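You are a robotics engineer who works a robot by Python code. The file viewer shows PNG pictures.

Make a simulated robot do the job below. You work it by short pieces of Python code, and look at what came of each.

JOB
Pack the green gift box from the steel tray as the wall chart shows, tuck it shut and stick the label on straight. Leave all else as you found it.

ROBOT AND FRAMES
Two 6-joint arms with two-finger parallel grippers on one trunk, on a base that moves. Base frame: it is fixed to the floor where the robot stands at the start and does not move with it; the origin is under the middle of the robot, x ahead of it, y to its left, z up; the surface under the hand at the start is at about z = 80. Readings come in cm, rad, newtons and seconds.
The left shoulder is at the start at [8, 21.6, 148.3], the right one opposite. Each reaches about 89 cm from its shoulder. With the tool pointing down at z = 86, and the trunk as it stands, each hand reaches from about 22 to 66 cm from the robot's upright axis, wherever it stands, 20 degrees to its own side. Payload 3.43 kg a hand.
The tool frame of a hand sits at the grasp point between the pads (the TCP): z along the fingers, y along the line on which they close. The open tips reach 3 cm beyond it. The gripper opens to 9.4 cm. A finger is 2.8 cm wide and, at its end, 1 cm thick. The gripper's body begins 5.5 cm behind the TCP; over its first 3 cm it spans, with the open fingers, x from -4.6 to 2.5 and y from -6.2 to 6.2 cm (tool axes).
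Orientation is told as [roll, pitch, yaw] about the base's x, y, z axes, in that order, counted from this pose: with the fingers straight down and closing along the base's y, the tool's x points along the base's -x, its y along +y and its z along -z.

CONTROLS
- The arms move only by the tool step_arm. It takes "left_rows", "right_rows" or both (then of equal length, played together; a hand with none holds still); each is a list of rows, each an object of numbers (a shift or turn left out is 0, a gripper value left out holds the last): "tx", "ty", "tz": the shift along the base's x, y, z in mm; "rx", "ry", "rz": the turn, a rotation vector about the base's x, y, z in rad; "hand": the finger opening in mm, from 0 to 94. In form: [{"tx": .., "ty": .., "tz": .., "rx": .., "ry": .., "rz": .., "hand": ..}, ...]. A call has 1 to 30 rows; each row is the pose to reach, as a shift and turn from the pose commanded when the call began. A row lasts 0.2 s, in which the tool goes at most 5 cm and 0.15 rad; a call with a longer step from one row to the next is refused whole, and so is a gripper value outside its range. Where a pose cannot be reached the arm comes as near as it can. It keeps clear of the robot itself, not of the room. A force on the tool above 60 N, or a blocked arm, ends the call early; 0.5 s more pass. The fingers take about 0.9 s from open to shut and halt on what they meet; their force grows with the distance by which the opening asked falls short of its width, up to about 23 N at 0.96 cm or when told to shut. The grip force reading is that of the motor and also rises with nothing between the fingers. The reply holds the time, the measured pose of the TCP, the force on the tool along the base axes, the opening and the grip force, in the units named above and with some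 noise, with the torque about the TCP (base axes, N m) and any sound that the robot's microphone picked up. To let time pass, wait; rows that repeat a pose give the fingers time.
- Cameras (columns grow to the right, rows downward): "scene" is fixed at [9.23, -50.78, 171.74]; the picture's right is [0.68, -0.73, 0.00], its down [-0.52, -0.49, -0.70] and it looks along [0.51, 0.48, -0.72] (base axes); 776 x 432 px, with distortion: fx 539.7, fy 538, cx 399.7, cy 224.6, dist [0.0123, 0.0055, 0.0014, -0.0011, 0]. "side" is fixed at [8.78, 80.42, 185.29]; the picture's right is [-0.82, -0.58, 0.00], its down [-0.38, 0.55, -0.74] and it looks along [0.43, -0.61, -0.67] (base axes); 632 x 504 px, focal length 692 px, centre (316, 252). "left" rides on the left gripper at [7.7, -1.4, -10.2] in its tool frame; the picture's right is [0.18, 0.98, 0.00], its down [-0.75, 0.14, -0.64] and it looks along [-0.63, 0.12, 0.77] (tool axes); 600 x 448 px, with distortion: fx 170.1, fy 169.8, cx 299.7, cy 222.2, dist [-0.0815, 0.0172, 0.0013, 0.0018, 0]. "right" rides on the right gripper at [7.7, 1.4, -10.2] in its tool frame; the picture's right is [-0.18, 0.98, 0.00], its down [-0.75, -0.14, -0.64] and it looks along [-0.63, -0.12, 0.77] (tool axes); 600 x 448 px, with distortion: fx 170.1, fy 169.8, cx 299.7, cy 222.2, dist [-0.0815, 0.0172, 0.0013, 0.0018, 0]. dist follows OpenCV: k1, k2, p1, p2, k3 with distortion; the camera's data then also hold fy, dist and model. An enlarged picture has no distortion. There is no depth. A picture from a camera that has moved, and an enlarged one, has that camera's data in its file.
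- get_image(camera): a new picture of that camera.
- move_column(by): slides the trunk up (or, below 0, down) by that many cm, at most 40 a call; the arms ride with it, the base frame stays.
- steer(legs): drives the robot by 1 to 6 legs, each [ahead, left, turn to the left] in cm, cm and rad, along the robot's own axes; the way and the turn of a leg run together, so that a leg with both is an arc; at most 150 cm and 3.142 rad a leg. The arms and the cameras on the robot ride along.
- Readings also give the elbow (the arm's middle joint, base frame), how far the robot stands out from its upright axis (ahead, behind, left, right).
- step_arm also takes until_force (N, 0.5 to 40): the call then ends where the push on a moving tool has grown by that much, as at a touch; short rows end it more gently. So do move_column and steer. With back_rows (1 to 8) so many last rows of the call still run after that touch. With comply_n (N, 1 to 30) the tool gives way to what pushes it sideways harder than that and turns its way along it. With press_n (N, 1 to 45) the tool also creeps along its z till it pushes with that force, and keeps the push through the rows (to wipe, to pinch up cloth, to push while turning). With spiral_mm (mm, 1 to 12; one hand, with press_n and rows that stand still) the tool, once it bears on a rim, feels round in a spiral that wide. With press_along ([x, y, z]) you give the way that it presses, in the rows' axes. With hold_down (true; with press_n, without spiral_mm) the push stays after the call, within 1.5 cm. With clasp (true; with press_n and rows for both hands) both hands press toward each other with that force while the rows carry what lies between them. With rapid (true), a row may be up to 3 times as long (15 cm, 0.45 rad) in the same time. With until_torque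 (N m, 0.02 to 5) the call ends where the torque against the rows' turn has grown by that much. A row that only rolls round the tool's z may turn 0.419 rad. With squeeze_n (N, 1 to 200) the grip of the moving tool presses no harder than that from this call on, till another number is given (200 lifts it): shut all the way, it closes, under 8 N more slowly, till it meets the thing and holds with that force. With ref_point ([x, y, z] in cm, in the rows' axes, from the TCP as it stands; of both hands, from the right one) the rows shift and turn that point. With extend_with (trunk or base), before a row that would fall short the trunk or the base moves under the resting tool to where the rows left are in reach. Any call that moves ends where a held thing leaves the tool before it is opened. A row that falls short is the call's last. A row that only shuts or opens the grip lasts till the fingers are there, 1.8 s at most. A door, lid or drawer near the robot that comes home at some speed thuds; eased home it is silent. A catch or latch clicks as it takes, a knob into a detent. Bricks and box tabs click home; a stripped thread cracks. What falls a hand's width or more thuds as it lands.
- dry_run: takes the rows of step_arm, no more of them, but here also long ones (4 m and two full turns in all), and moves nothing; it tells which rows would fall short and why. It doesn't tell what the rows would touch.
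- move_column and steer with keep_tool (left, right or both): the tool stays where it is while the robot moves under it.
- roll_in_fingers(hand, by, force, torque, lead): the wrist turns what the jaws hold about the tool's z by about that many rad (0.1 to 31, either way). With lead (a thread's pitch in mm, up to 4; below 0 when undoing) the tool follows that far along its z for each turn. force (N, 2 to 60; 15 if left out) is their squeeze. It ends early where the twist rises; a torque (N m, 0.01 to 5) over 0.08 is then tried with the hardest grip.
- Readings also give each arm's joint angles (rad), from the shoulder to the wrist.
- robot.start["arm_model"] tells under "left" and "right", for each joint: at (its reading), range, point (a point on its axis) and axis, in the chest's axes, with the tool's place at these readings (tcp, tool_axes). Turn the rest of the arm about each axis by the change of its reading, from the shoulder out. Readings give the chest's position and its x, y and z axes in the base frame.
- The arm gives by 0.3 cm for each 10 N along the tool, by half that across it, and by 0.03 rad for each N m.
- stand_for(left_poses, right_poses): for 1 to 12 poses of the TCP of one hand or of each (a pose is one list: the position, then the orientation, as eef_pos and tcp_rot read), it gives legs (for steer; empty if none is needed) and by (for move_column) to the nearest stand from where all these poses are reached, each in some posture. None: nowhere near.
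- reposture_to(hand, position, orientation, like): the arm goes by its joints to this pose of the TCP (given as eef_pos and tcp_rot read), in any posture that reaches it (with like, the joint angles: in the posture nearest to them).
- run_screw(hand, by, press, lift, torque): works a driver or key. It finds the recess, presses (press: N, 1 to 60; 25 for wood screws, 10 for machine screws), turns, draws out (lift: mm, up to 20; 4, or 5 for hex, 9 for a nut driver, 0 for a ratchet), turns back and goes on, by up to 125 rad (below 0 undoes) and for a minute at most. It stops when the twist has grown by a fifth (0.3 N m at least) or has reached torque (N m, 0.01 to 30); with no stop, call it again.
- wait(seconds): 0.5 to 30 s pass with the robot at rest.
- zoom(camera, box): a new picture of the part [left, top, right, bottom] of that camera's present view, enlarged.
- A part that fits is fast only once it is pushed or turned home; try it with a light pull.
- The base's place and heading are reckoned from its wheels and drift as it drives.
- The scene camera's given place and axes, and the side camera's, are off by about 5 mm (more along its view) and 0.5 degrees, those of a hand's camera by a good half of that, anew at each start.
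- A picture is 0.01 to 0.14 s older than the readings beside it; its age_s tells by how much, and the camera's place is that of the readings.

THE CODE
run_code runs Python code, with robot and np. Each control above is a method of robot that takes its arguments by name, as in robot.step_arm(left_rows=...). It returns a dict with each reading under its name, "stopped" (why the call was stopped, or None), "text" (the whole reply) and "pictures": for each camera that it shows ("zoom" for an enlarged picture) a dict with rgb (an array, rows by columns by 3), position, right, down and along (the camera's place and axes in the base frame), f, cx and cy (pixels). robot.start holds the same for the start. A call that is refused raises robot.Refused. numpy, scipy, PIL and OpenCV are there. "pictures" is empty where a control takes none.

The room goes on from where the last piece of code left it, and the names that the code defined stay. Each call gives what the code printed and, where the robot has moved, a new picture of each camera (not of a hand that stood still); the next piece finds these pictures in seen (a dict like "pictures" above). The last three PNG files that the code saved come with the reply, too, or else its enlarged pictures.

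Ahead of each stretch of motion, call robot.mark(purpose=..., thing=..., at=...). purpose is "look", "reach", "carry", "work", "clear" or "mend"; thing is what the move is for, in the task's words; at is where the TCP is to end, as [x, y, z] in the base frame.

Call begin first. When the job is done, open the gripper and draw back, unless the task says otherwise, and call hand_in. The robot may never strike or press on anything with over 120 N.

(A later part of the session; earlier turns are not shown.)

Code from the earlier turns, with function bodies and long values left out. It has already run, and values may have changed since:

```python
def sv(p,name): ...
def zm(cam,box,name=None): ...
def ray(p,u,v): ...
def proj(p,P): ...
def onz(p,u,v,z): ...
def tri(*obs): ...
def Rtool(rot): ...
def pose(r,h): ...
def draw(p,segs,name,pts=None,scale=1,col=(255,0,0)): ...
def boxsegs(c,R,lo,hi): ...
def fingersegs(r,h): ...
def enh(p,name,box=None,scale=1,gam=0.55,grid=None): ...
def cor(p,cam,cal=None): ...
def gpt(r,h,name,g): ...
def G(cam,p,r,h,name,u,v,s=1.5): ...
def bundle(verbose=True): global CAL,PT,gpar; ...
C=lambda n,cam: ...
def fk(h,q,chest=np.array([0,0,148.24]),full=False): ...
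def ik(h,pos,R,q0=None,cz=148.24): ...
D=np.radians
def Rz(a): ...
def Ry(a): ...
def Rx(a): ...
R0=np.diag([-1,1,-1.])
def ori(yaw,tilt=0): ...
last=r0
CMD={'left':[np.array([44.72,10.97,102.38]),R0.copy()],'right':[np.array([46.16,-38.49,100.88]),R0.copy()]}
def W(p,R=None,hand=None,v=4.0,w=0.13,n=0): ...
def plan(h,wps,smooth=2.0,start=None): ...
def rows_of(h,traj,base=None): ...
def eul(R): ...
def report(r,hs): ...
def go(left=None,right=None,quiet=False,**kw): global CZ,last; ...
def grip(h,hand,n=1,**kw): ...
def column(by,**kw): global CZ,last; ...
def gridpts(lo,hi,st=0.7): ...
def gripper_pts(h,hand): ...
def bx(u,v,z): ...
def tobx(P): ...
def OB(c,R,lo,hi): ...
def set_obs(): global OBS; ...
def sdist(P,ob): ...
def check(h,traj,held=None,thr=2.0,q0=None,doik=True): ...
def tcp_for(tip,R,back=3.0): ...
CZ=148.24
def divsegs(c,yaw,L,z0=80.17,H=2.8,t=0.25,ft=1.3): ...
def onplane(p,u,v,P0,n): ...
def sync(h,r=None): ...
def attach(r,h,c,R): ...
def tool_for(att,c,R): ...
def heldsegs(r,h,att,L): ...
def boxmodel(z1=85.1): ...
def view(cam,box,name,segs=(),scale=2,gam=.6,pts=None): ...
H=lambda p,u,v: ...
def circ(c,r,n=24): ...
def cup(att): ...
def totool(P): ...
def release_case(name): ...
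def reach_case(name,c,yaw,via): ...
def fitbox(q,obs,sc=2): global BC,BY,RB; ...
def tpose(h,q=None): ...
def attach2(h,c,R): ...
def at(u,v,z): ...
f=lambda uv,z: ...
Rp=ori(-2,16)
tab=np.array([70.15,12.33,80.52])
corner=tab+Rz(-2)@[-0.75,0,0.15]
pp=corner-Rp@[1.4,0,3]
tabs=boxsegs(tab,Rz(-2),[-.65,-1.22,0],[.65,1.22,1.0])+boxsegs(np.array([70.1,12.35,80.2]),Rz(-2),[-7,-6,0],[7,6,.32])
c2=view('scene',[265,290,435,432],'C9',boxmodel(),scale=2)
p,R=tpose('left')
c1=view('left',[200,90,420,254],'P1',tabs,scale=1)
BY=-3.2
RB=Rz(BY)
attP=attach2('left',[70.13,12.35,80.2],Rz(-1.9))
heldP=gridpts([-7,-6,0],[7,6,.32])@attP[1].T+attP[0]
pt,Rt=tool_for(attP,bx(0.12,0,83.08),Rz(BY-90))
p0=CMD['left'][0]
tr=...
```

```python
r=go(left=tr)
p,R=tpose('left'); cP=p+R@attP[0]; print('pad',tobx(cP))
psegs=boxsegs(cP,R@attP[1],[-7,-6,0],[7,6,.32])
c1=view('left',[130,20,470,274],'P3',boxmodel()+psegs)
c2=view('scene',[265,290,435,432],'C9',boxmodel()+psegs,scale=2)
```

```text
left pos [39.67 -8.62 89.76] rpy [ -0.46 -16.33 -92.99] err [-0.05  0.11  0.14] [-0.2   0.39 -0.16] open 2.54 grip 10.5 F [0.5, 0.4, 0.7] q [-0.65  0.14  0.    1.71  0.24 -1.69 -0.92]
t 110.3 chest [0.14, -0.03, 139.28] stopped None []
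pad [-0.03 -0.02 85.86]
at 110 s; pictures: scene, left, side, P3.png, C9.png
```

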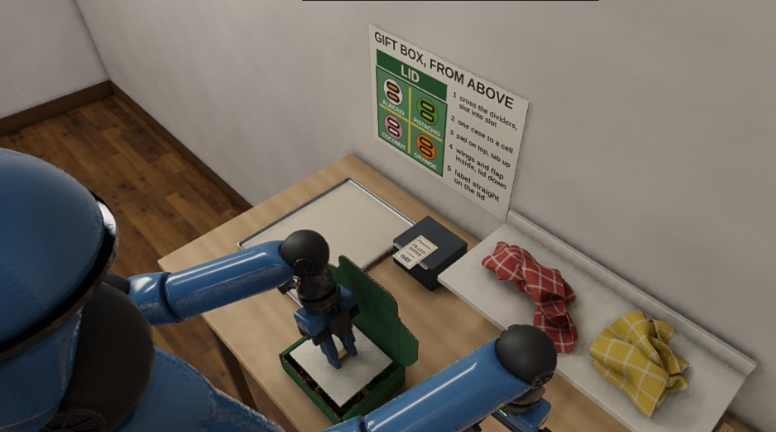

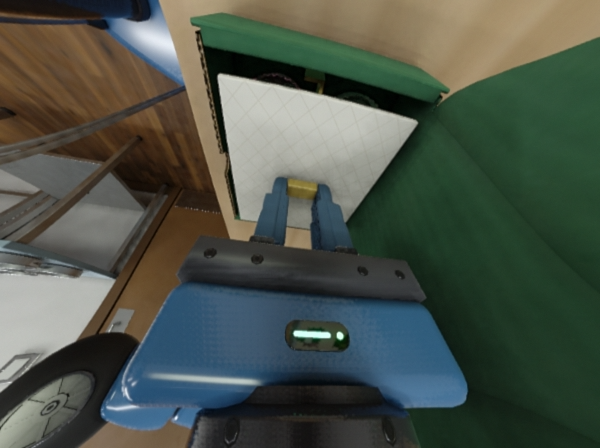

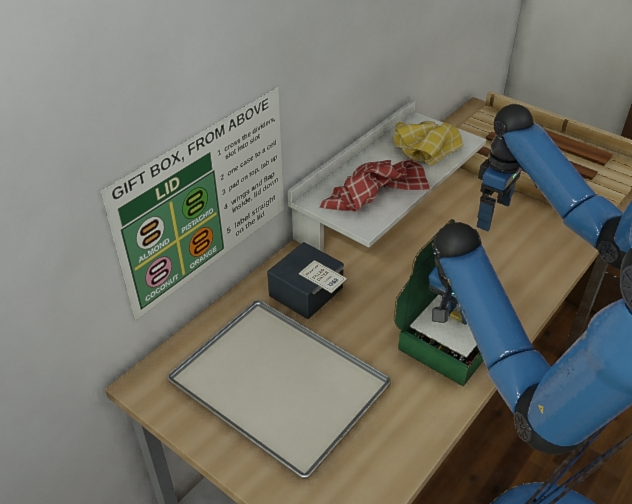

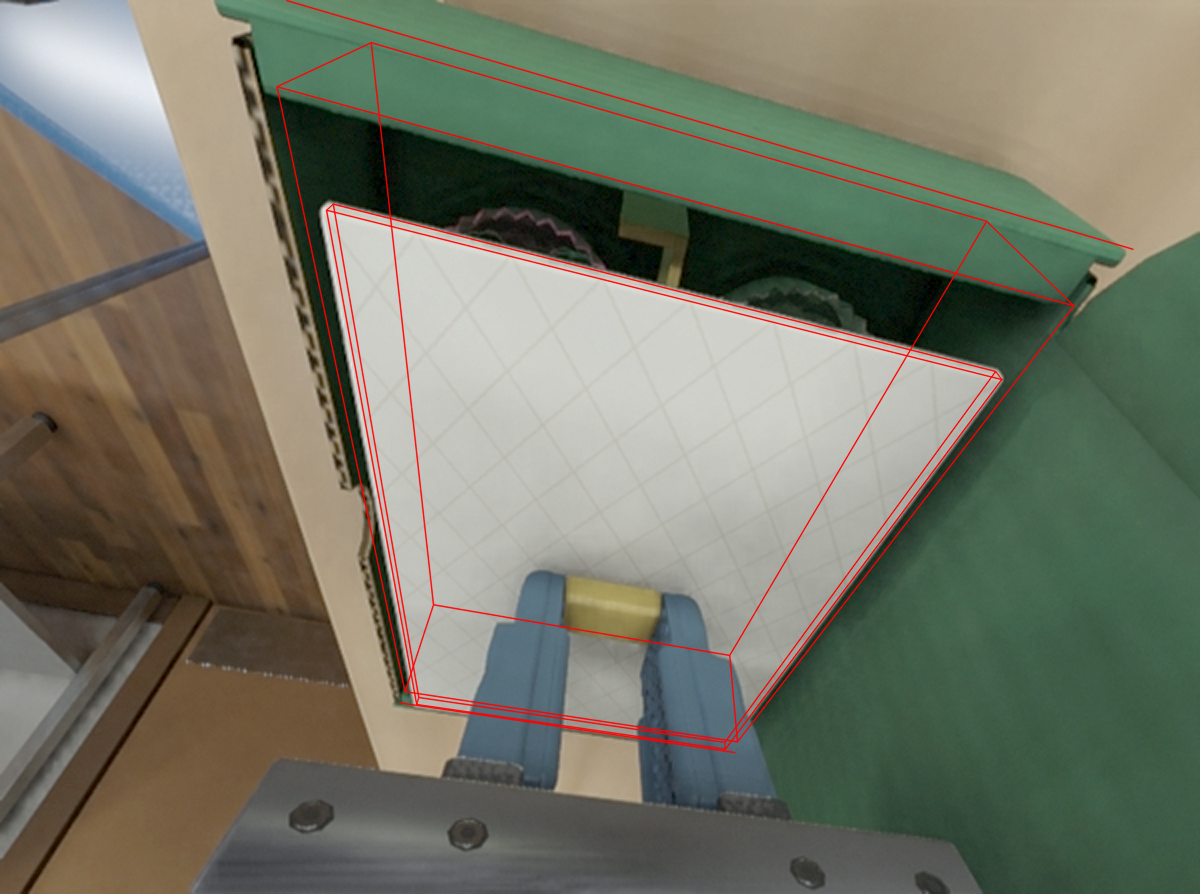

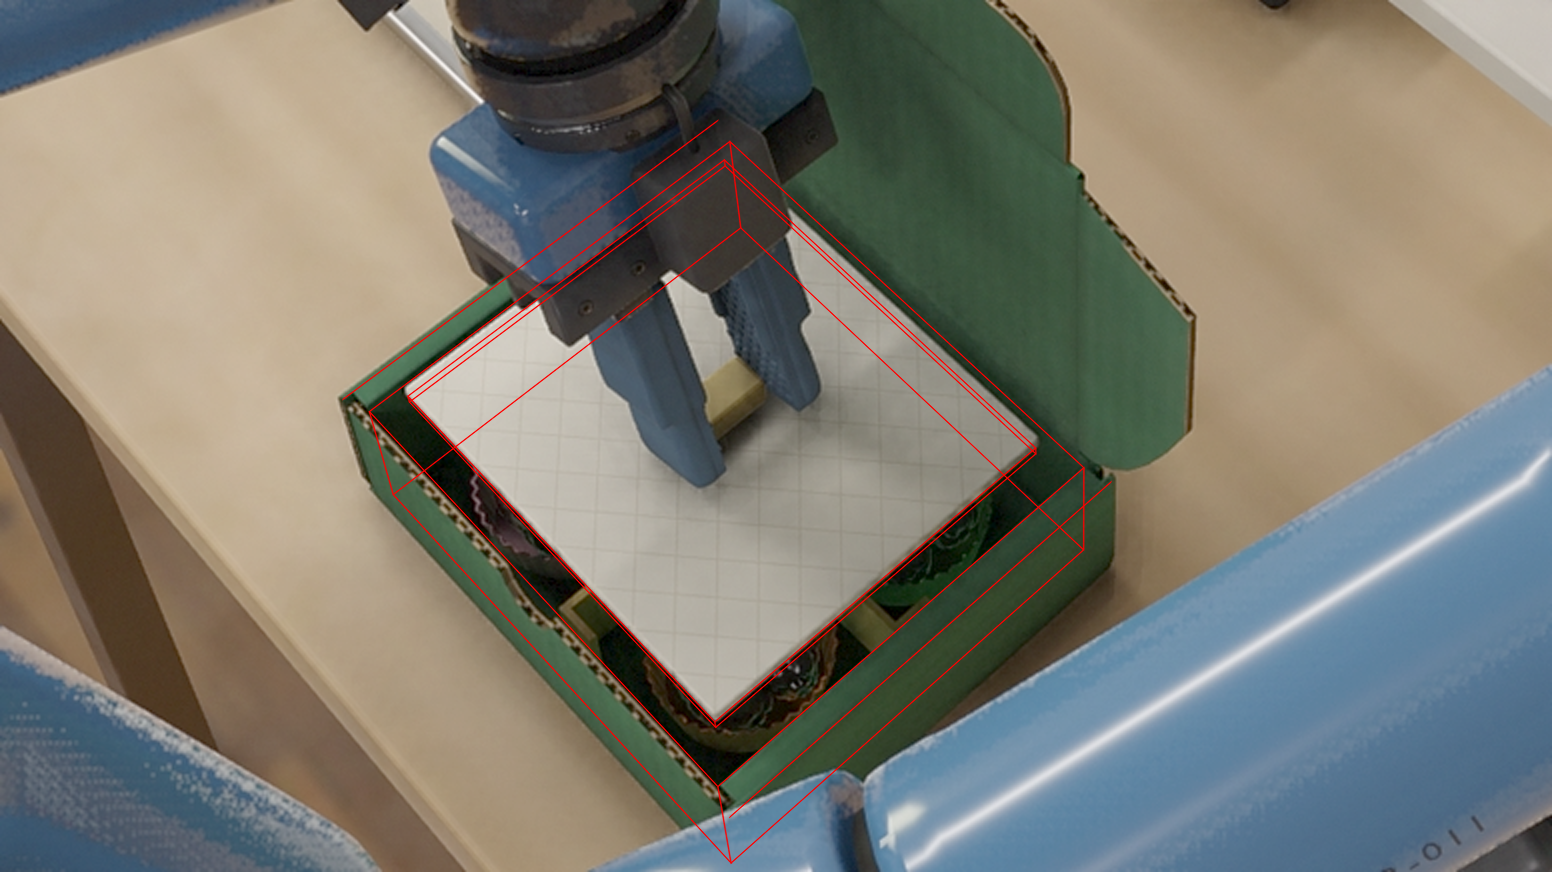

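```python
p0=CMD['left'][0]; ex,ey=RB[:,0],RB[:,1]; d=0.1*ex-0.05*ey
tr=plan('left',[W(p0+d+[0,0,-2.2],v=0.8),W(p0+d+[0,0,-2.76],v=0.3)],smooth=1)
r=go(left=tr+tr[-1:],until_force=3)
p,R=tpose('left'); cP=p+R@attP[0]; print('pad',tobx(cP))
psegs=boxsegs(cP,R@attP[1],[-7,-6,0],[7,6,.32])
c2=view('scene',[265,290,435,432],'C9',boxmodel()+psegs,scale=1)
```

```text
left pos [39.86 -8.78 86.89] rpy [ -0.46 -16.33 -92.99] err [0.05 0.   0.03] [-0.2   0.39 -0.16] open 2.54 grip 10.2 F [-0.4, -0.7, 0.1] q [-0.65  0.14  0.    1.63  0.24 -1.61 -0.94]
t 112.2 chest [0.15, -0.03, 139.28] stopped None []
pad [ 0.29 -0.05 83.09]
at 112 s; pictures: scene, left, side, C9.png
```

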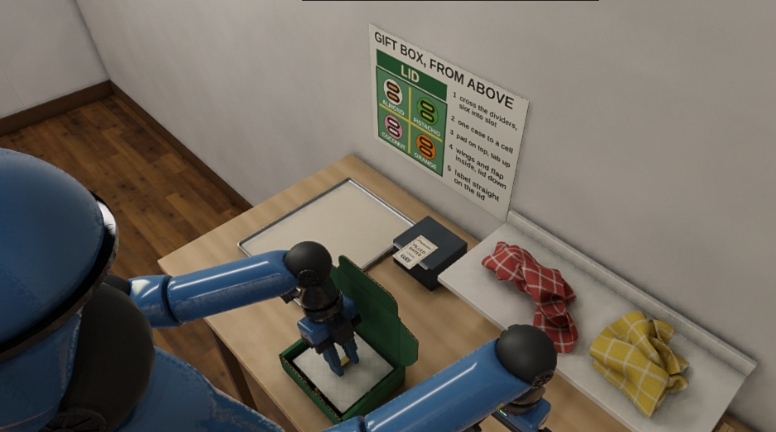

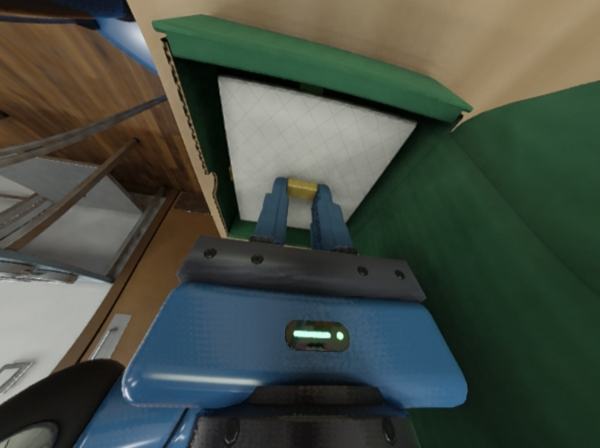

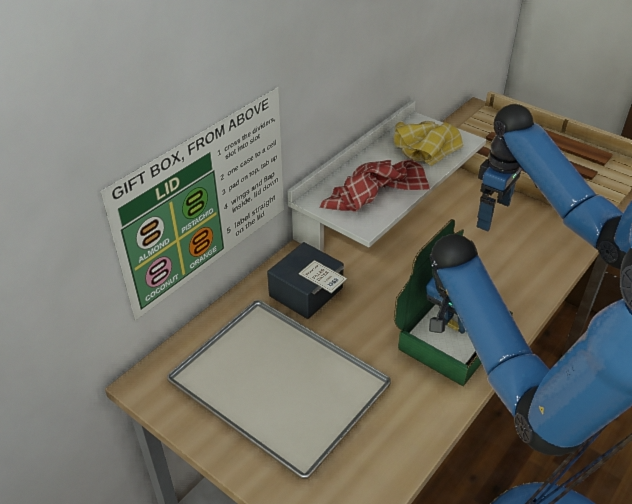

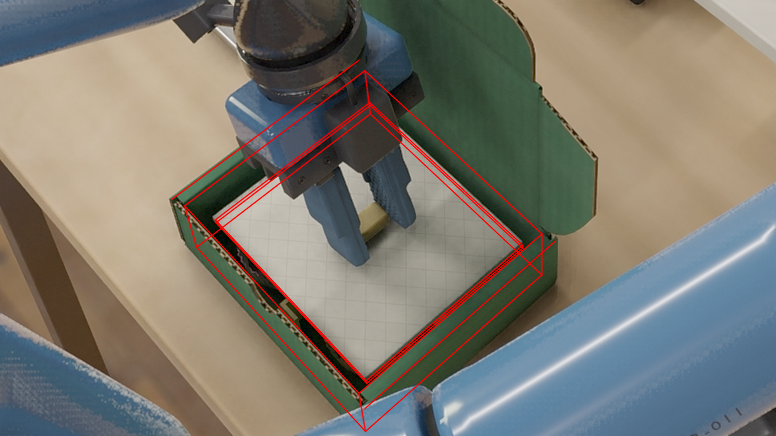

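```python
robot.mark(purpose='clear',thing='pad',at=list(map(float,CMD['left'][0]+[0,0,11])))
r=grip('left',35,n=1)
r=column(11)
c2=view('scene',[265,240,435,432],'L1',scale=2)
c3=view('side',[380,210,520,390],'L2',scale=2)
c1=view('left',[130,20,520,311],'L3',boxmodel())
```

```text
left pos [39.88 -8.8  86.86] rpy [ -0.46 -16.33 -92.99] err [ 0.07 -0.02  0.  ] [-0.2   0.39 -0.16] open 3.53 grip 0.1 F [0.5, -0.1, -0.4] q [-0.65  0.14  0.    1.63  0.24 -1.61 -0.94]
t 113.0 chest [0.15, -0.03, 139.28] stopped None []
left pos [39.98 -8.72 97.99] rpy [ -0.46 -16.33 -92.99] err [0.17 0.06 0.08] [-0.2   0.39 -0.16] open 3.53 grip 0.0 F [-0.3, 0.2, -0.5] q [-0.65  0.14  0.    1.63  0.24 -1.61 -0.95]
right pos [ 46.35 -38.43 102.87] rpy [-0.11 -0.06  0.06] err [ 0.19  0.06 -0.11] [-0.11 -0.06  0.06] open 9.4 grip 0.1 F [-0.1, 0.3, 0.4] q [ 0.42  0.2   0.    1.74  0.   -1.94 -0.42]
t 114.9 chest [0.03, -0.05, 150.33] stopped None []
at 115 s; pictures: scene, right, left, side, L1.png, L2.png, L3.png
```

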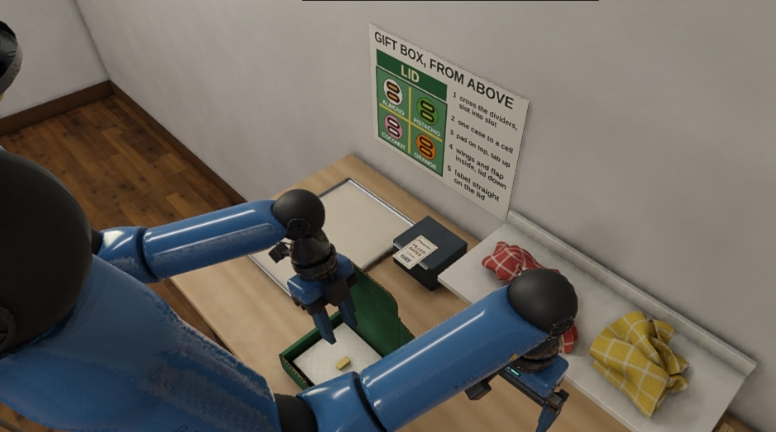

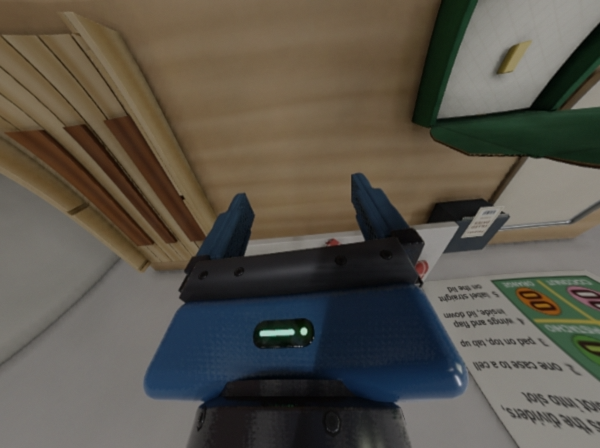

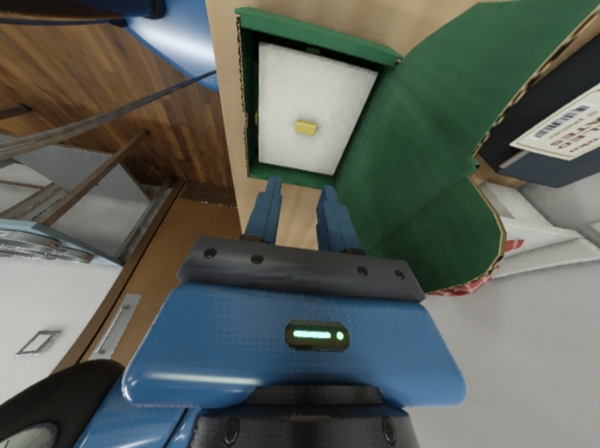

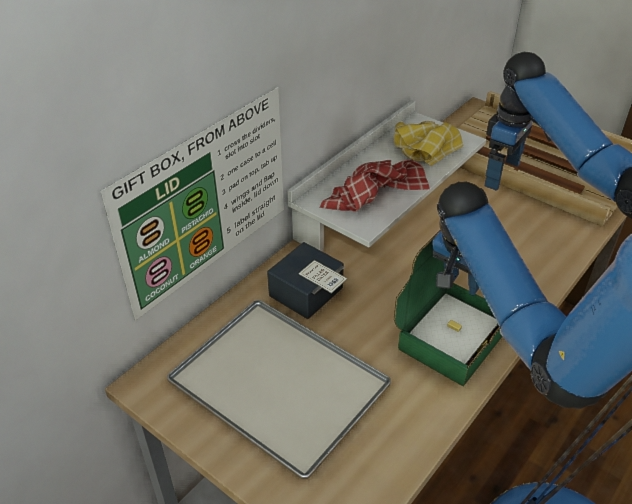

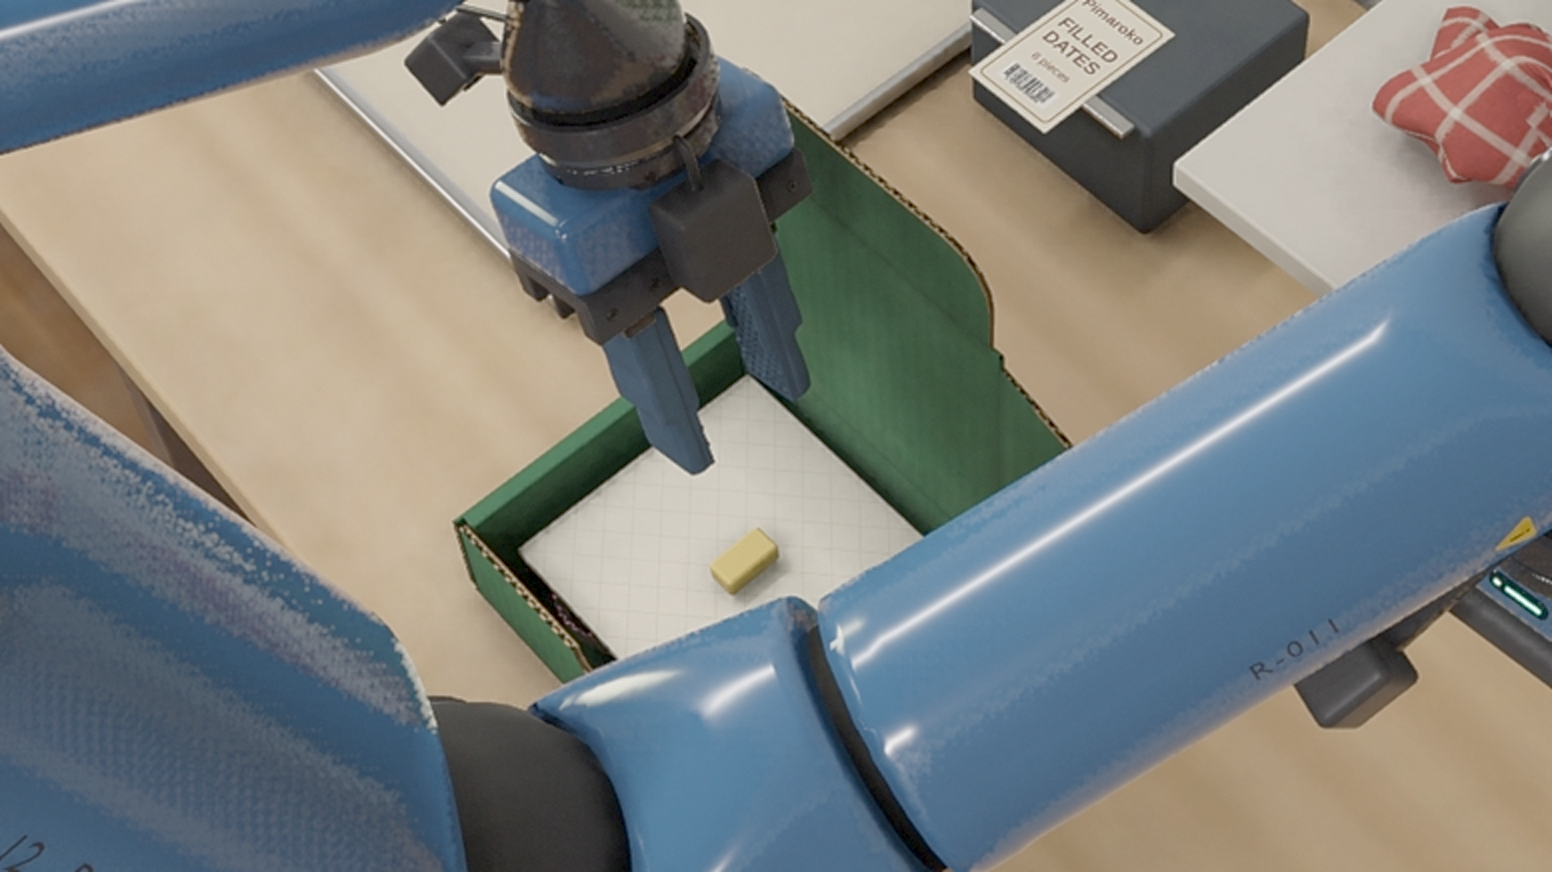

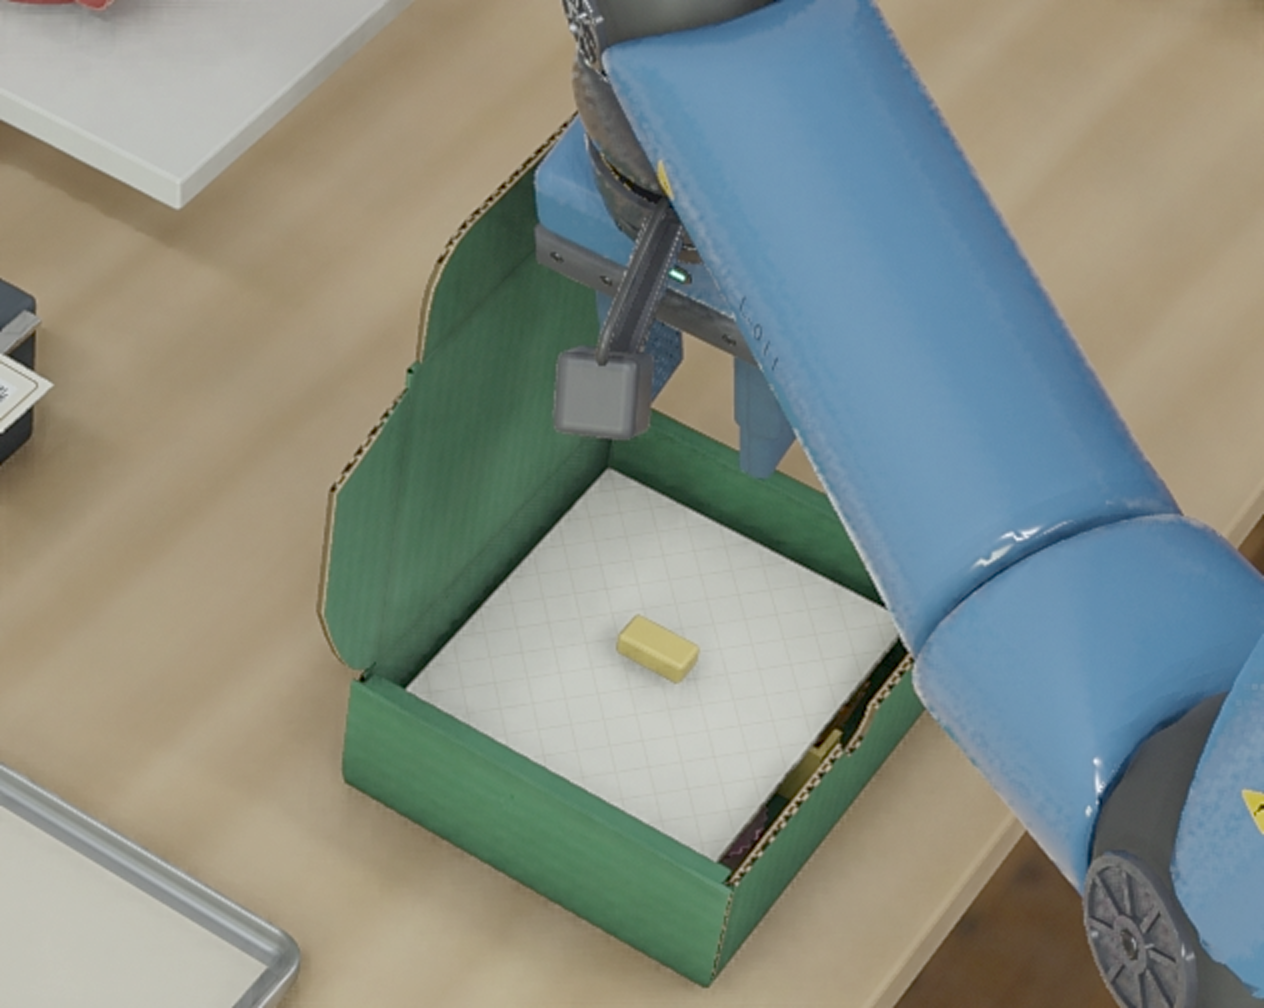

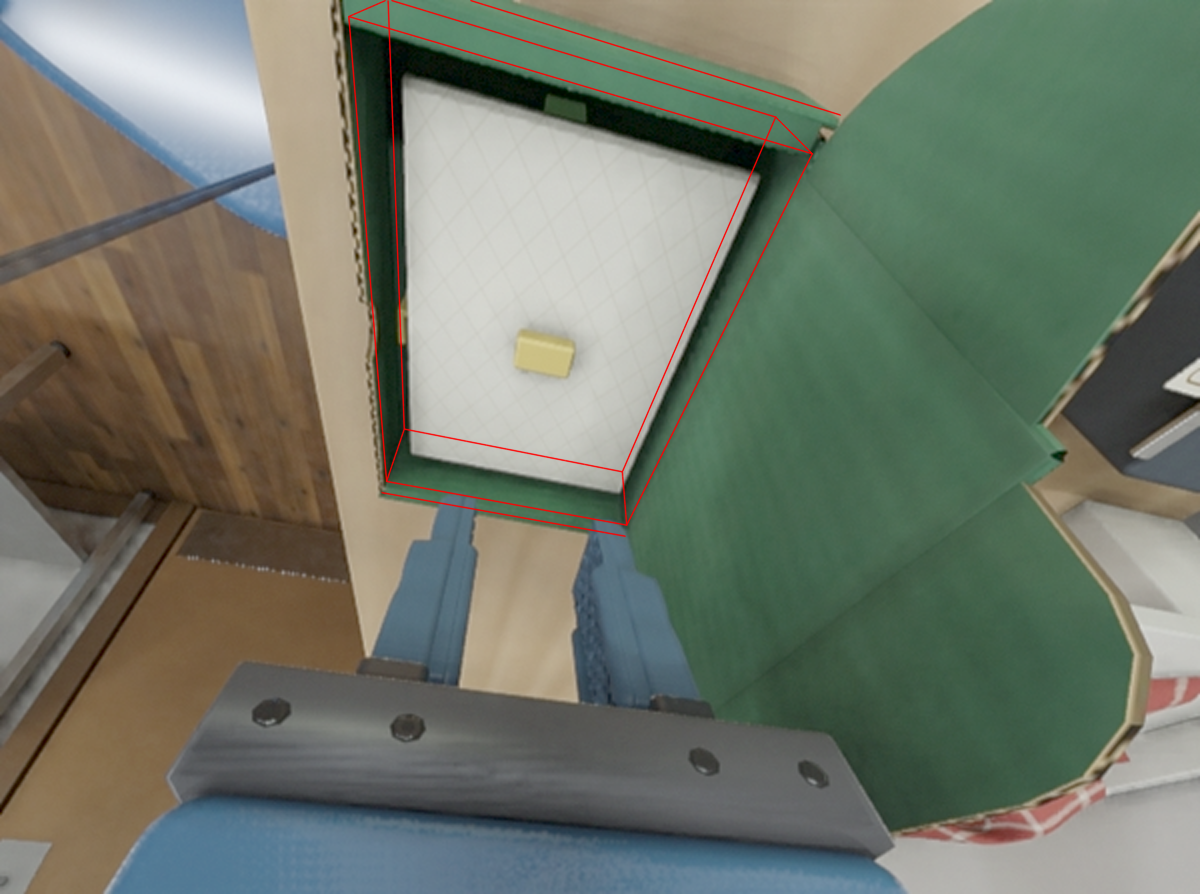

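```python
print('pad',[tobx(onz(*H(c1,*uv),83.45)) for uv in[(403,75),(760,177),(412,454),(621,491)]])
for n,o in dict(lidcornerL=[H(c3,413,367),H(c1,1062,455)],flapL=[H(c3,443,252),H(c1,1141,722)],lidcornerR=[H(c2,1001,355)]).items():
    if len(o)>1: X,e=tri(*o); print(n,tobx(X),e)
for uv in [(815,190),(1030,425),(1020,485),(725,702)]: print(uv,tobx(onplane(*H(c1,*uv),bx(6.9,0,80),RB[:,0])))
print('wing L tip',tobx(onplane(*H(c3,333,488),bx(7.0,0,80),RB[:,0])))
cr=view('right',[400,40,600,190],'L4',scale=2,gam=.5)
UH,ZH=7.0,85.2   # lid hinge
VC=7.78
def lidR(d): return RB@Ry(-d)      # lid frame: x = outward normal, y = v, z = along the lid
def lidP(d,n,v,s): return bx(UH,0,ZH)+lidR(d)@np.array([n,v,s])
def wingpose(h,phi,d=0,w=2.55,s=10.35,lean=0):
    sg=1 if h=='left' else -1
    Rw=Rz(sg*phi); P=lidP(d,-0.1,sg*VC,s+3)+lidR(d)@Rw@np.array([0.1,sg*w,0])
    return P,lidR(d)@Rw@Rz(-sg*90)@R0
for h in('left','right'):
    q=np.array(last[h+'_joint angles'])
    for phi,d,w in[(0,0,6.5),(0,0,2.55),(45,0,2.55),(90,0,2.55),(125,0,2.55),(95,20,2.55),(95,40,2.55),(95,62,2.55)]:
        P,R=wingpose(h,phi,d,w); q,e=ik(h,P,R,q,CZ); print(h,phi,d,P,q,round(e,2),fk(h,q,np.array([0,0,CZ]),True)[2][[3,5]].round(0).tolist())
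```

```text
pad [array([-5.78,  6.94, 83.45]), array([ 6.3 ,  6.94, 83.45]), array([-5.76, -7.22, 83.45]), array([ 6.37, -7.02, 83.45])]
lidcornerL [ 7.21  7.54 99.06] [0.01 0.01]
flapL [  7.37   6.29 102.92] [0.11 0.11]
(815, 190) [ 6.9   7.53 86.76]
(1030, 425) [ 6.9   7.62 98.5 ]
(1020, 485) [ 6.9   7.08 99.27]
(725, 702) [ 6.9  -1.6  99.17]
wing L tip [ 7.   12.23 97.47]
left 0 0 [47.38  4.89 98.55] [-0.4   0.21  0.    1.59 -0.   -1.79 -1.23] 0.0 [[18.0, 17.0, 116.0], [47.0, 5.0, 119.0]]
left 0 0 [47.16  0.95 98.55] [-0.48  0.25  0.    1.53  0.   -1.78 -1.14] 0.0 [[19.0, 16.0, 116.0], [47.0, 1.0, 119.0]]
left 45 0 [45.29  0.37 98.55] [-0.52  0.21  0.    1.58  0.   -1.79 -0.32] 0.0 [[18.0, 16.0, 116.0], [45.0, 0.0, 119.0]]
left 90 0 [44.38 -1.35 98.55] [-0.56  0.21  0.    1.58  0.   -1.79  0.51] 0.0 [[17.0, 16.0, 116.0], [44.0, -1.0, 119.0]]
left 125 0 [44.7  -2.85 98.55] [-0.59  0.24  0.    1.54  0.   -1.78  1.14] 0.0 [[18.0, 15.0, 116.0], [45.0, -3.0, 119.0]]
left 95 20 [39.97 -1.33 96.84] [-0.73 -0.05  0.    1.81 -0.22 -1.48  0.75] 0.0 [[9.0, 20.0, 114.0], [33.0, -1.0, 116.0]]
left 95 40 [36.42 -1.13 93.72] [-0.96 -0.24  0.    1.77 -0.59 -1.13  1.14] 0.0 [[5.0, 26.0, 114.0], [23.0, -0.0, 109.0]]
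left 95 62 [34.   -0.99 89.13] [-1.22 -0.24  0.    1.42 -1.22 -1.04  1.85] 0.0 [[6.0, 26.0, 114.0], [16.0, 0.0, 99.0]]
right 0 0 [ 45.79 -23.62  98.55] [ 0.05  0.07  0.    1.76  0.   -1.83 -1.57] 0.0 [[14.0, -22.0, 114.0], [46.0, -24.0, 119.0]]
right 0 0 [ 46.01 -19.68  98.55] [-0.05  0.08  0.    1.75  0.   -1.83 -1.47] 0.0 [[14.0, -21.0, 114.0], [46.0, -20.0, 119.0]]
right 45 0 [ 44.22 -18.9   98.55] [-0.07  0.03  0.    1.81  0.   -1.84 -0.66] 0.0 [[13.0, -21.0, 114.0], [44.0, -19.0, 119.0]]
right 90 0 [ 43.5  -17.09  98.55] [-0.13  0.01  0.    1.83  0.   -1.84  0.18] 0.0 [[12.0, -21.0, 114.0], [43.0, -17.0, 119.0]]
right 125 0 [ 43.98 -15.63  98.55] [-0.16  0.03  0.    1.8   0.   -1.84  0.83] 0.0 [[13.0, -21.0, 114.0], [44.0, -16.0, 119.0]]
right 95 20 [ 39.11 -16.62  96.84] [-0.22 -0.3   0.    2.03 -0.09 -1.4   0.36] 0.0 [[1.0, -23.0, 115.0], [32.0, -16.0, 116.0]]
right 95 40 [ 35.56 -16.42  93.72] [-0.39 -0.54  0.    1.97 -0.38 -0.83  0.7 ] 0.0 [[-6.0, -27.0, 117.0], [22.0, -16.0, 109.0]]
right 95 62 [ 33.15 -16.29  89.13] [-0.73 -0.56  0.    1.61 -1.42 -0.68  1.9 ] 0.0 [[-4.0, -32.0, 118.0], [15.0, -15.0, 99.0]]
at 115 s; pictures: L4.png
```

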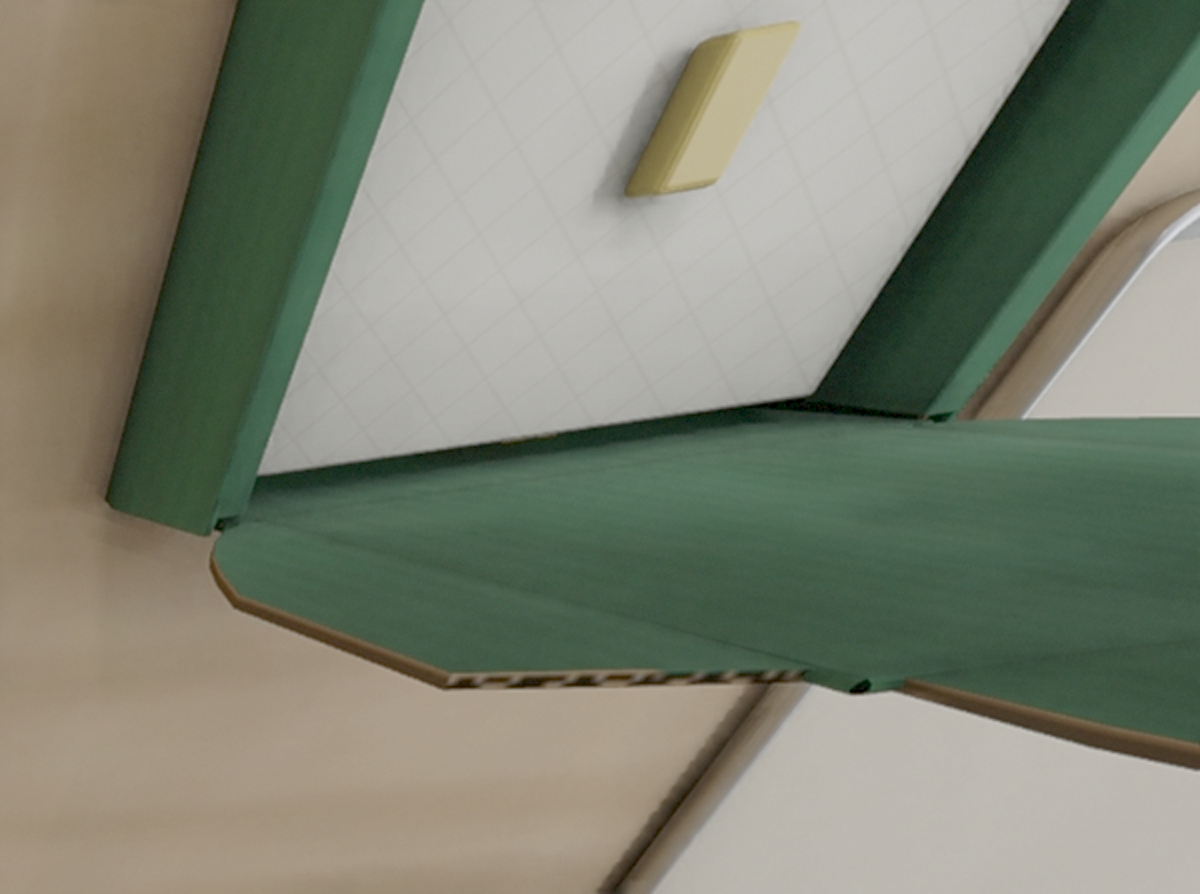

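```python
X,e=tri(H(cr,862,687),H(c2,1001,355)); print('lid corner R',tobx(X),e)
for uv in [(447,682),(236,600),(806,675)]: print(uv,tobx(onplane(*H(cr,*uv),bx(7.1,0,80),RB[:,0])))
print('BR top',tobx(onz(*H(cr,209,533),85.1)))
seq=[(0,0,6.5),(0,0,2.55),(45,0,2.55),(95,0,2.55),(95,20,2.55),(95,40,2.55),(95,50,2.55),(95,56,2.55),(95,62,2.55),(95,66,2.55)]
d=robot.dry_run(**{h+'_rows':rows_of(h,[wingpose(h,*s)+(10,) for s in seq]) for h in('left','right')}); print(d['text'])
```

```text
lid corner R [ 7.28 -7.46 98.96] [0.05 0.05]
(447, 682) [  7.1  -12.07  97.17]
(236, 600) [  7.1  -12.    91.44]
(806, 675) [ 7.1  -7.97 98.58]
BR top [ 7.27 -8.78 85.1 ]
left hand would fall short: row 8, 9, 10 (row 8: the arm would meet the robot's body; short by 1.5 cm and 0.105 rad; no clear posture reaches the last pose from here; it does with the base -10.0 cm ahead and 0.0 to the left; it does with the tool turned by [-0.07, 0.175, -0.192] rad about the base axes; with extend_with the robot looks for a place from which the rows are in reach)
at 115 s; pictures: scene, side
```

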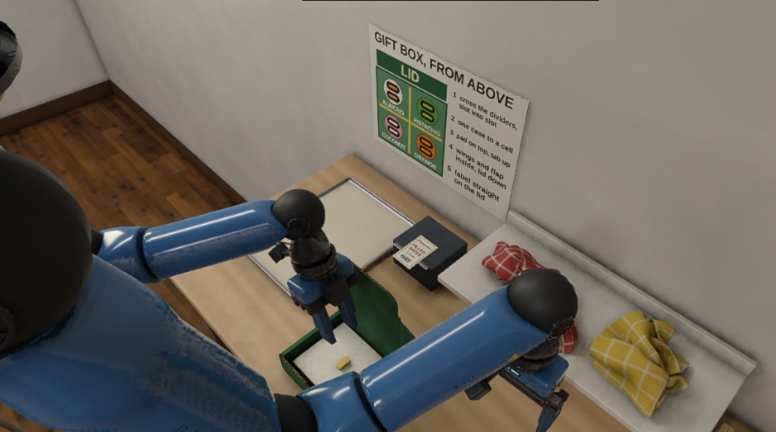

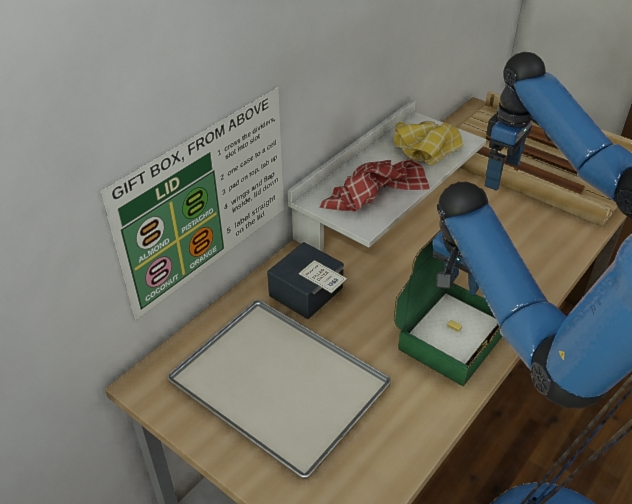

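```python
UH=7.13; VC=7.75
CMD['left']=list(tpose('left')); CMD['right'][0]=CMD['right'][0]+[0.03,0.03,-0.05]
print(tpose('right')[0]-CMD['right'][0])
PL,RL=wingpose('left',0,0,7.2,10.4); PR,RR=wingpose('right',0,0,7.2,10.4)
PL2,_=wingpose('left',0,0,2.6,10.4); PR2,_=wingpose('right',0,0,2.6,10.4)
tl=plan('left',[W([41.3,5,98.6],ori(-93,5),30,v=3),W(PL+[0,0.5,0],RL,26,v=2.5),W(PL,n=4),W(PL2,v=1.5)])
trr=plan('right',[W(PR,RR,26),W(PR2,v=1.5)])
check('left',tl); check('right',trr)
robot.mark(purpose='reach',thing='wings of the lid',at=list(map(float,PL2)))
```

```text
[-0.16 -0.16 -0.17]
17 rows; close: {('body', 'lid'): (np.float64(0.7), 16), ('fing', 'wings'): (np.float64(1.07), 16), ('fing', 'lid'): (np.float64(1.43), 16)} ik 0.0 maxdq 0.07 [-0.48  0.25  0.    1.53  0.   -1.78 -1.14]
17 rows; close: {('fing', 'wings'): (np.float64(1.07), 16), ('body', 'lid'): (np.float64(0.7), 16), ('fing', 'lid'): (np.float64(1.43), 16)} ik 0.0 maxdq 0.1 [-0.05  0.08  0.    1.75  0.   -1.83 -1.47]
at 115 s; pictures: none, as the robot has not moved
```

```python
tl=plan('left',[W([41.3,5.2,98.6],ori(-93,5),30,v=1.9),W(PL+[0,0.3,0],RL,26,v=1.5),W(PL2,v=1.4)])
check('left',tl); print(len(trr))
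r=go(left=tl,right=trr)
for h in('left','right'):
    p,R=tpose(h); print(h,tobx(p),tobx(pose(r,h)[0]))
c1=view('left',[200,90,420,254],'W1',scale=1); cr=view('right',[180,90,400,254],'W2',scale=1,gam=.5)
c3=view('side',[380,190,520,390],'W3',scale=2)
```

```text
18 rows; close: {('body', 'lid'): (np.float64(0.7), 17), ('fing', 'wings'): (np.float64(1.07), 17), ('fing', 'lid'): (np.float64(1.43), 17)} ik 0.0 maxdq 0.05 [-0.48  0.25  0.    1.53  0.   -1.78 -1.14]
17
left pos [47.24  0.97 98.63] rpy [  0.23   0.06 -93.05] err [-0.05  0.01  0.03] [ 0.04 -0.23  0.15] open 2.62 grip 0.0 F [0.1, -0.3, -1.0] q [-0.48  0.25  0.    1.53 -0.   -1.78 -1.14]
right pos [ 46.   -19.94  98.61] rpy [ 0.06  0.23 86.92] err [-0.14 -0.23  0.01] [-0.23  0.07  0.12] open 2.59 grip 0.1 F [-0.7, 0.0, 0.3] q [-0.05  0.08  0.    1.75 -0.   -1.83 -1.47]
t 119.1 chest [0.02, -0.03, 150.34] stopped None []
left [ 7.09 10.29 98.62] [ 7.08 10.36 98.63]
right [  7.05 -10.49  98.4 ] [  7.01 -10.59  98.61]
at 119 s; pictures: scene, right, left, side, W1.png, W2.png, W3.png
```

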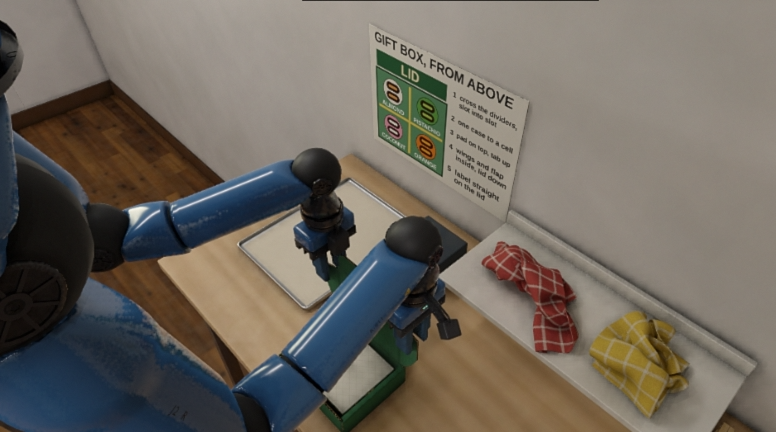

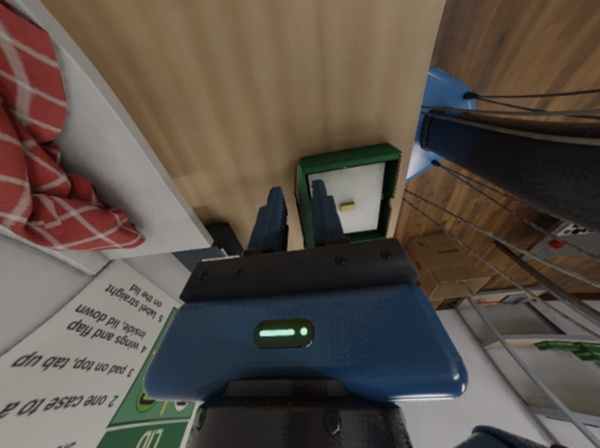

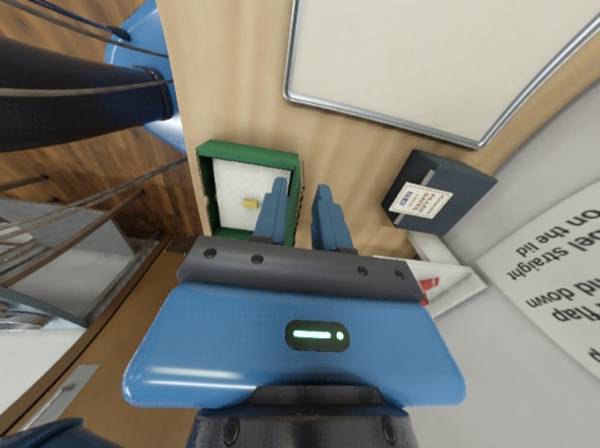

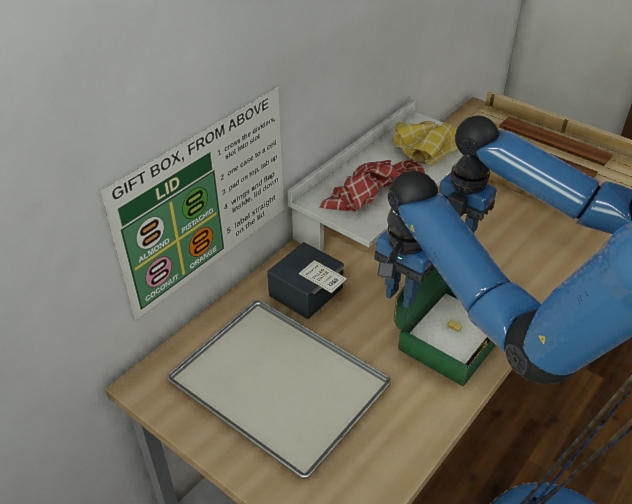

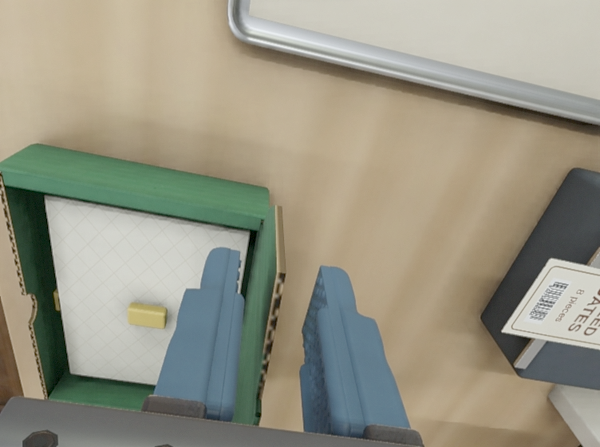

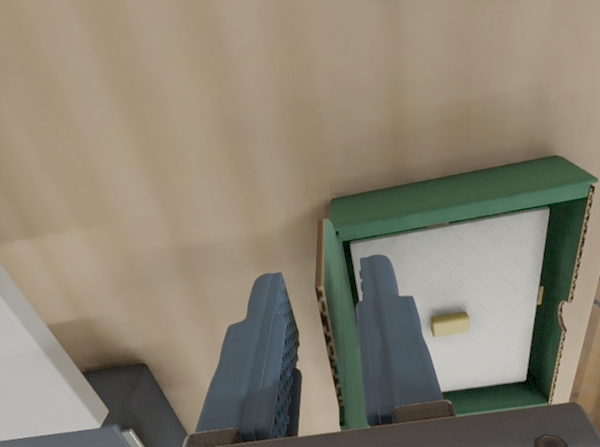

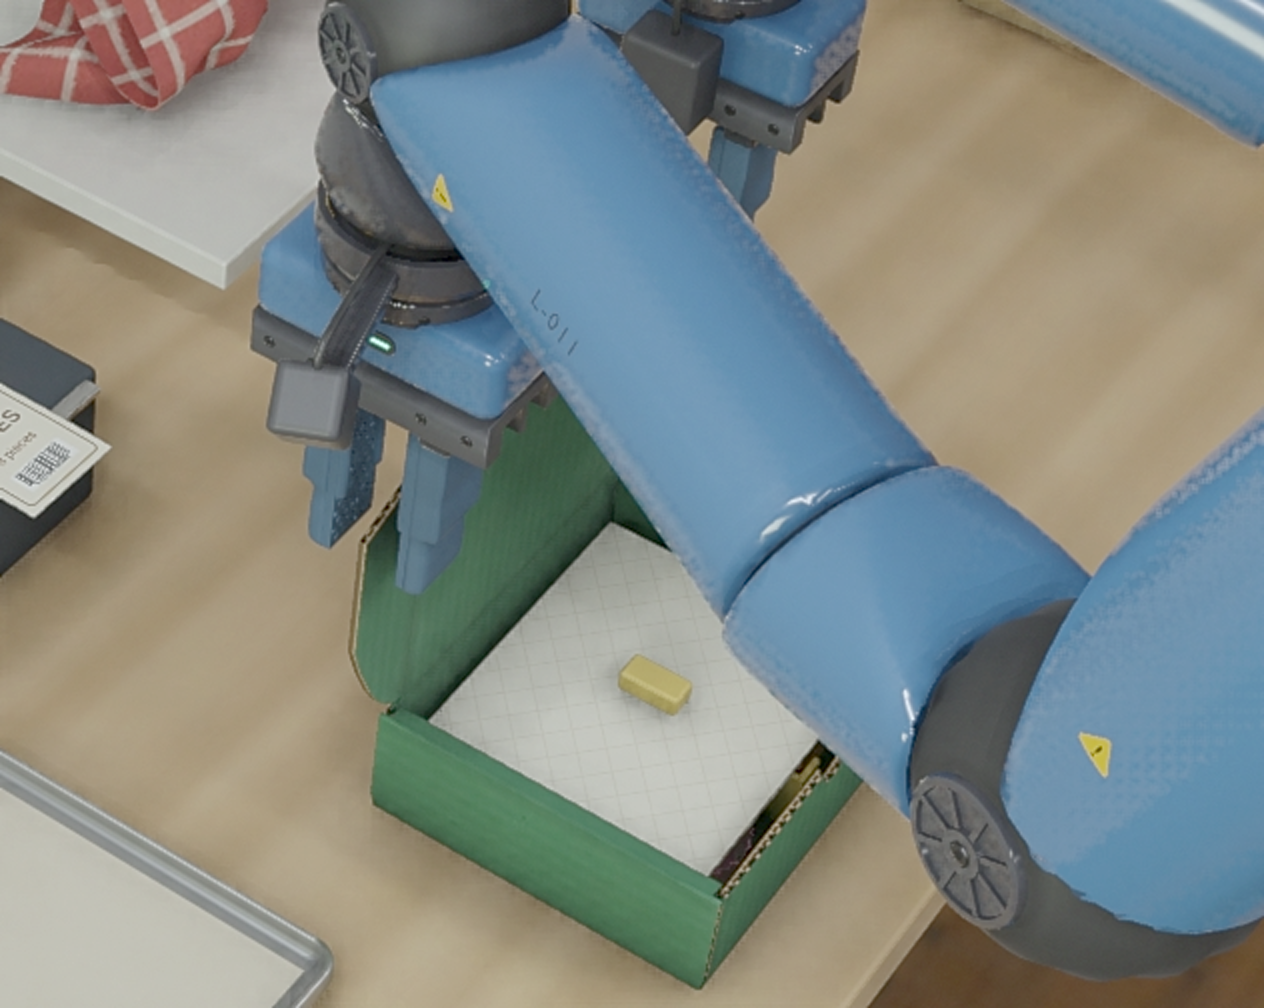

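```python
CMD['right'][0]=CMD['right'][0]+[-0.07,-0.12,0]
def arc(h,keys,step=6.5,hand=None,smooth=1.5):
    # keys: list of (phi,d,w,s)
    wps=[]
    for a,b in zip(keys[:-1],keys[1:]):
        a,b=np.array(a,float),np.array(b,float); n=max(1,int(np.ceil(max(np.abs(b-a)[:2].max()/3,1))))
        for t in np.linspace(0,1,n+1)[1:]:
            P,R=wingpose(h,*(a+(b-a)*t)); wps.append(W(P,R,hand,v=2.0,w=D(step)))
    return plan(h,wps,smooth=smooth)
robot.mark(purpose='work',thing='wings, fold them in',at=list(map(float,wingpose('left',105,0,2.6,10.4)[0])))
r=go(left=[wingpose('left',0,0,2.6,10.4)+(6,)],right=[wingpose('right',0,0,2.6,10.4)+(6,)],squeeze_n=10)
K=[(0,0,2.6,10.4),(105,0,2.6,10.4)]
tl,trr=arc('left',K),arc('right',K)
d=robot.dry_run(left_rows=rows_of('left',tl),right_rows=rows_of('right',trr)); print(d['text'],len(tl))
if 'short' not in d['text']:
    r=go(left=tl,right=trr); print(r['left_torque'],r['right_torque'])
c1=view('left',[150,60,450,284],'W1',scale=2); cr=view('right',[150,60,450,284],'W2',scale=1,gam=.5)
c3=view('side',[380,190,520,390],'W3',boxmodel(),scale=2)
```

```text
left pos [47.28  1.   98.59] rpy [  0.11   0.06 -93.05] err [-0.01  0.04 -0.01] [ 0.05 -0.12  0.15] open 0.97 grip 0.1 F [0.4, 0.2, 0.1] q [-0.48  0.25  0.    1.53 -0.   -1.78 -1.14]
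right pos [ 46.37 -19.66  98.55] rpy [ 0.06  0.23 86.92] err [ 0.23  0.05 -0.05] [-0.23  0.07  0.12] open 0.82 grip 0.1 F [0.4, -0.5, -0.3] q [-0.05  0.08  0.    1.75 -0.   -1.83 -1.46]
t 120.4 chest [0.02, -0.03, 150.34] stopped None []
every row is in reach 18
left pos [44.47 -2.04 98.58] rpy [ 0.06  0.23 11.57] err [-0.01  0.02 -0.02] [ 0.01  0.24 -0.23] open 0.71 grip 1.2 F [-1.2, 1.8, 0.1] q [-0.57  0.23  0.    1.57  0.   -1.79  0.78]
right pos [ 43.92 -16.37  98.63] rpy [ -0.11   0.29 -17.99] err [0.24 0.02 0.03] [-0.02  0.31  0.21] open 0.61 grip 1.3 F [-0.6, -1.1, -0.7] q [-0.14  0.03  0.    1.81  0.   -1.85  0.46]
t 124.5 chest [0.01, -0.05, 150.34] stopped None []
[0.07, 0.01, -0.03] [-0.05, 0.0, 0.05]
at 124 s; pictures: scene, right, left, side, W1.png, W2.png, W3.png
```

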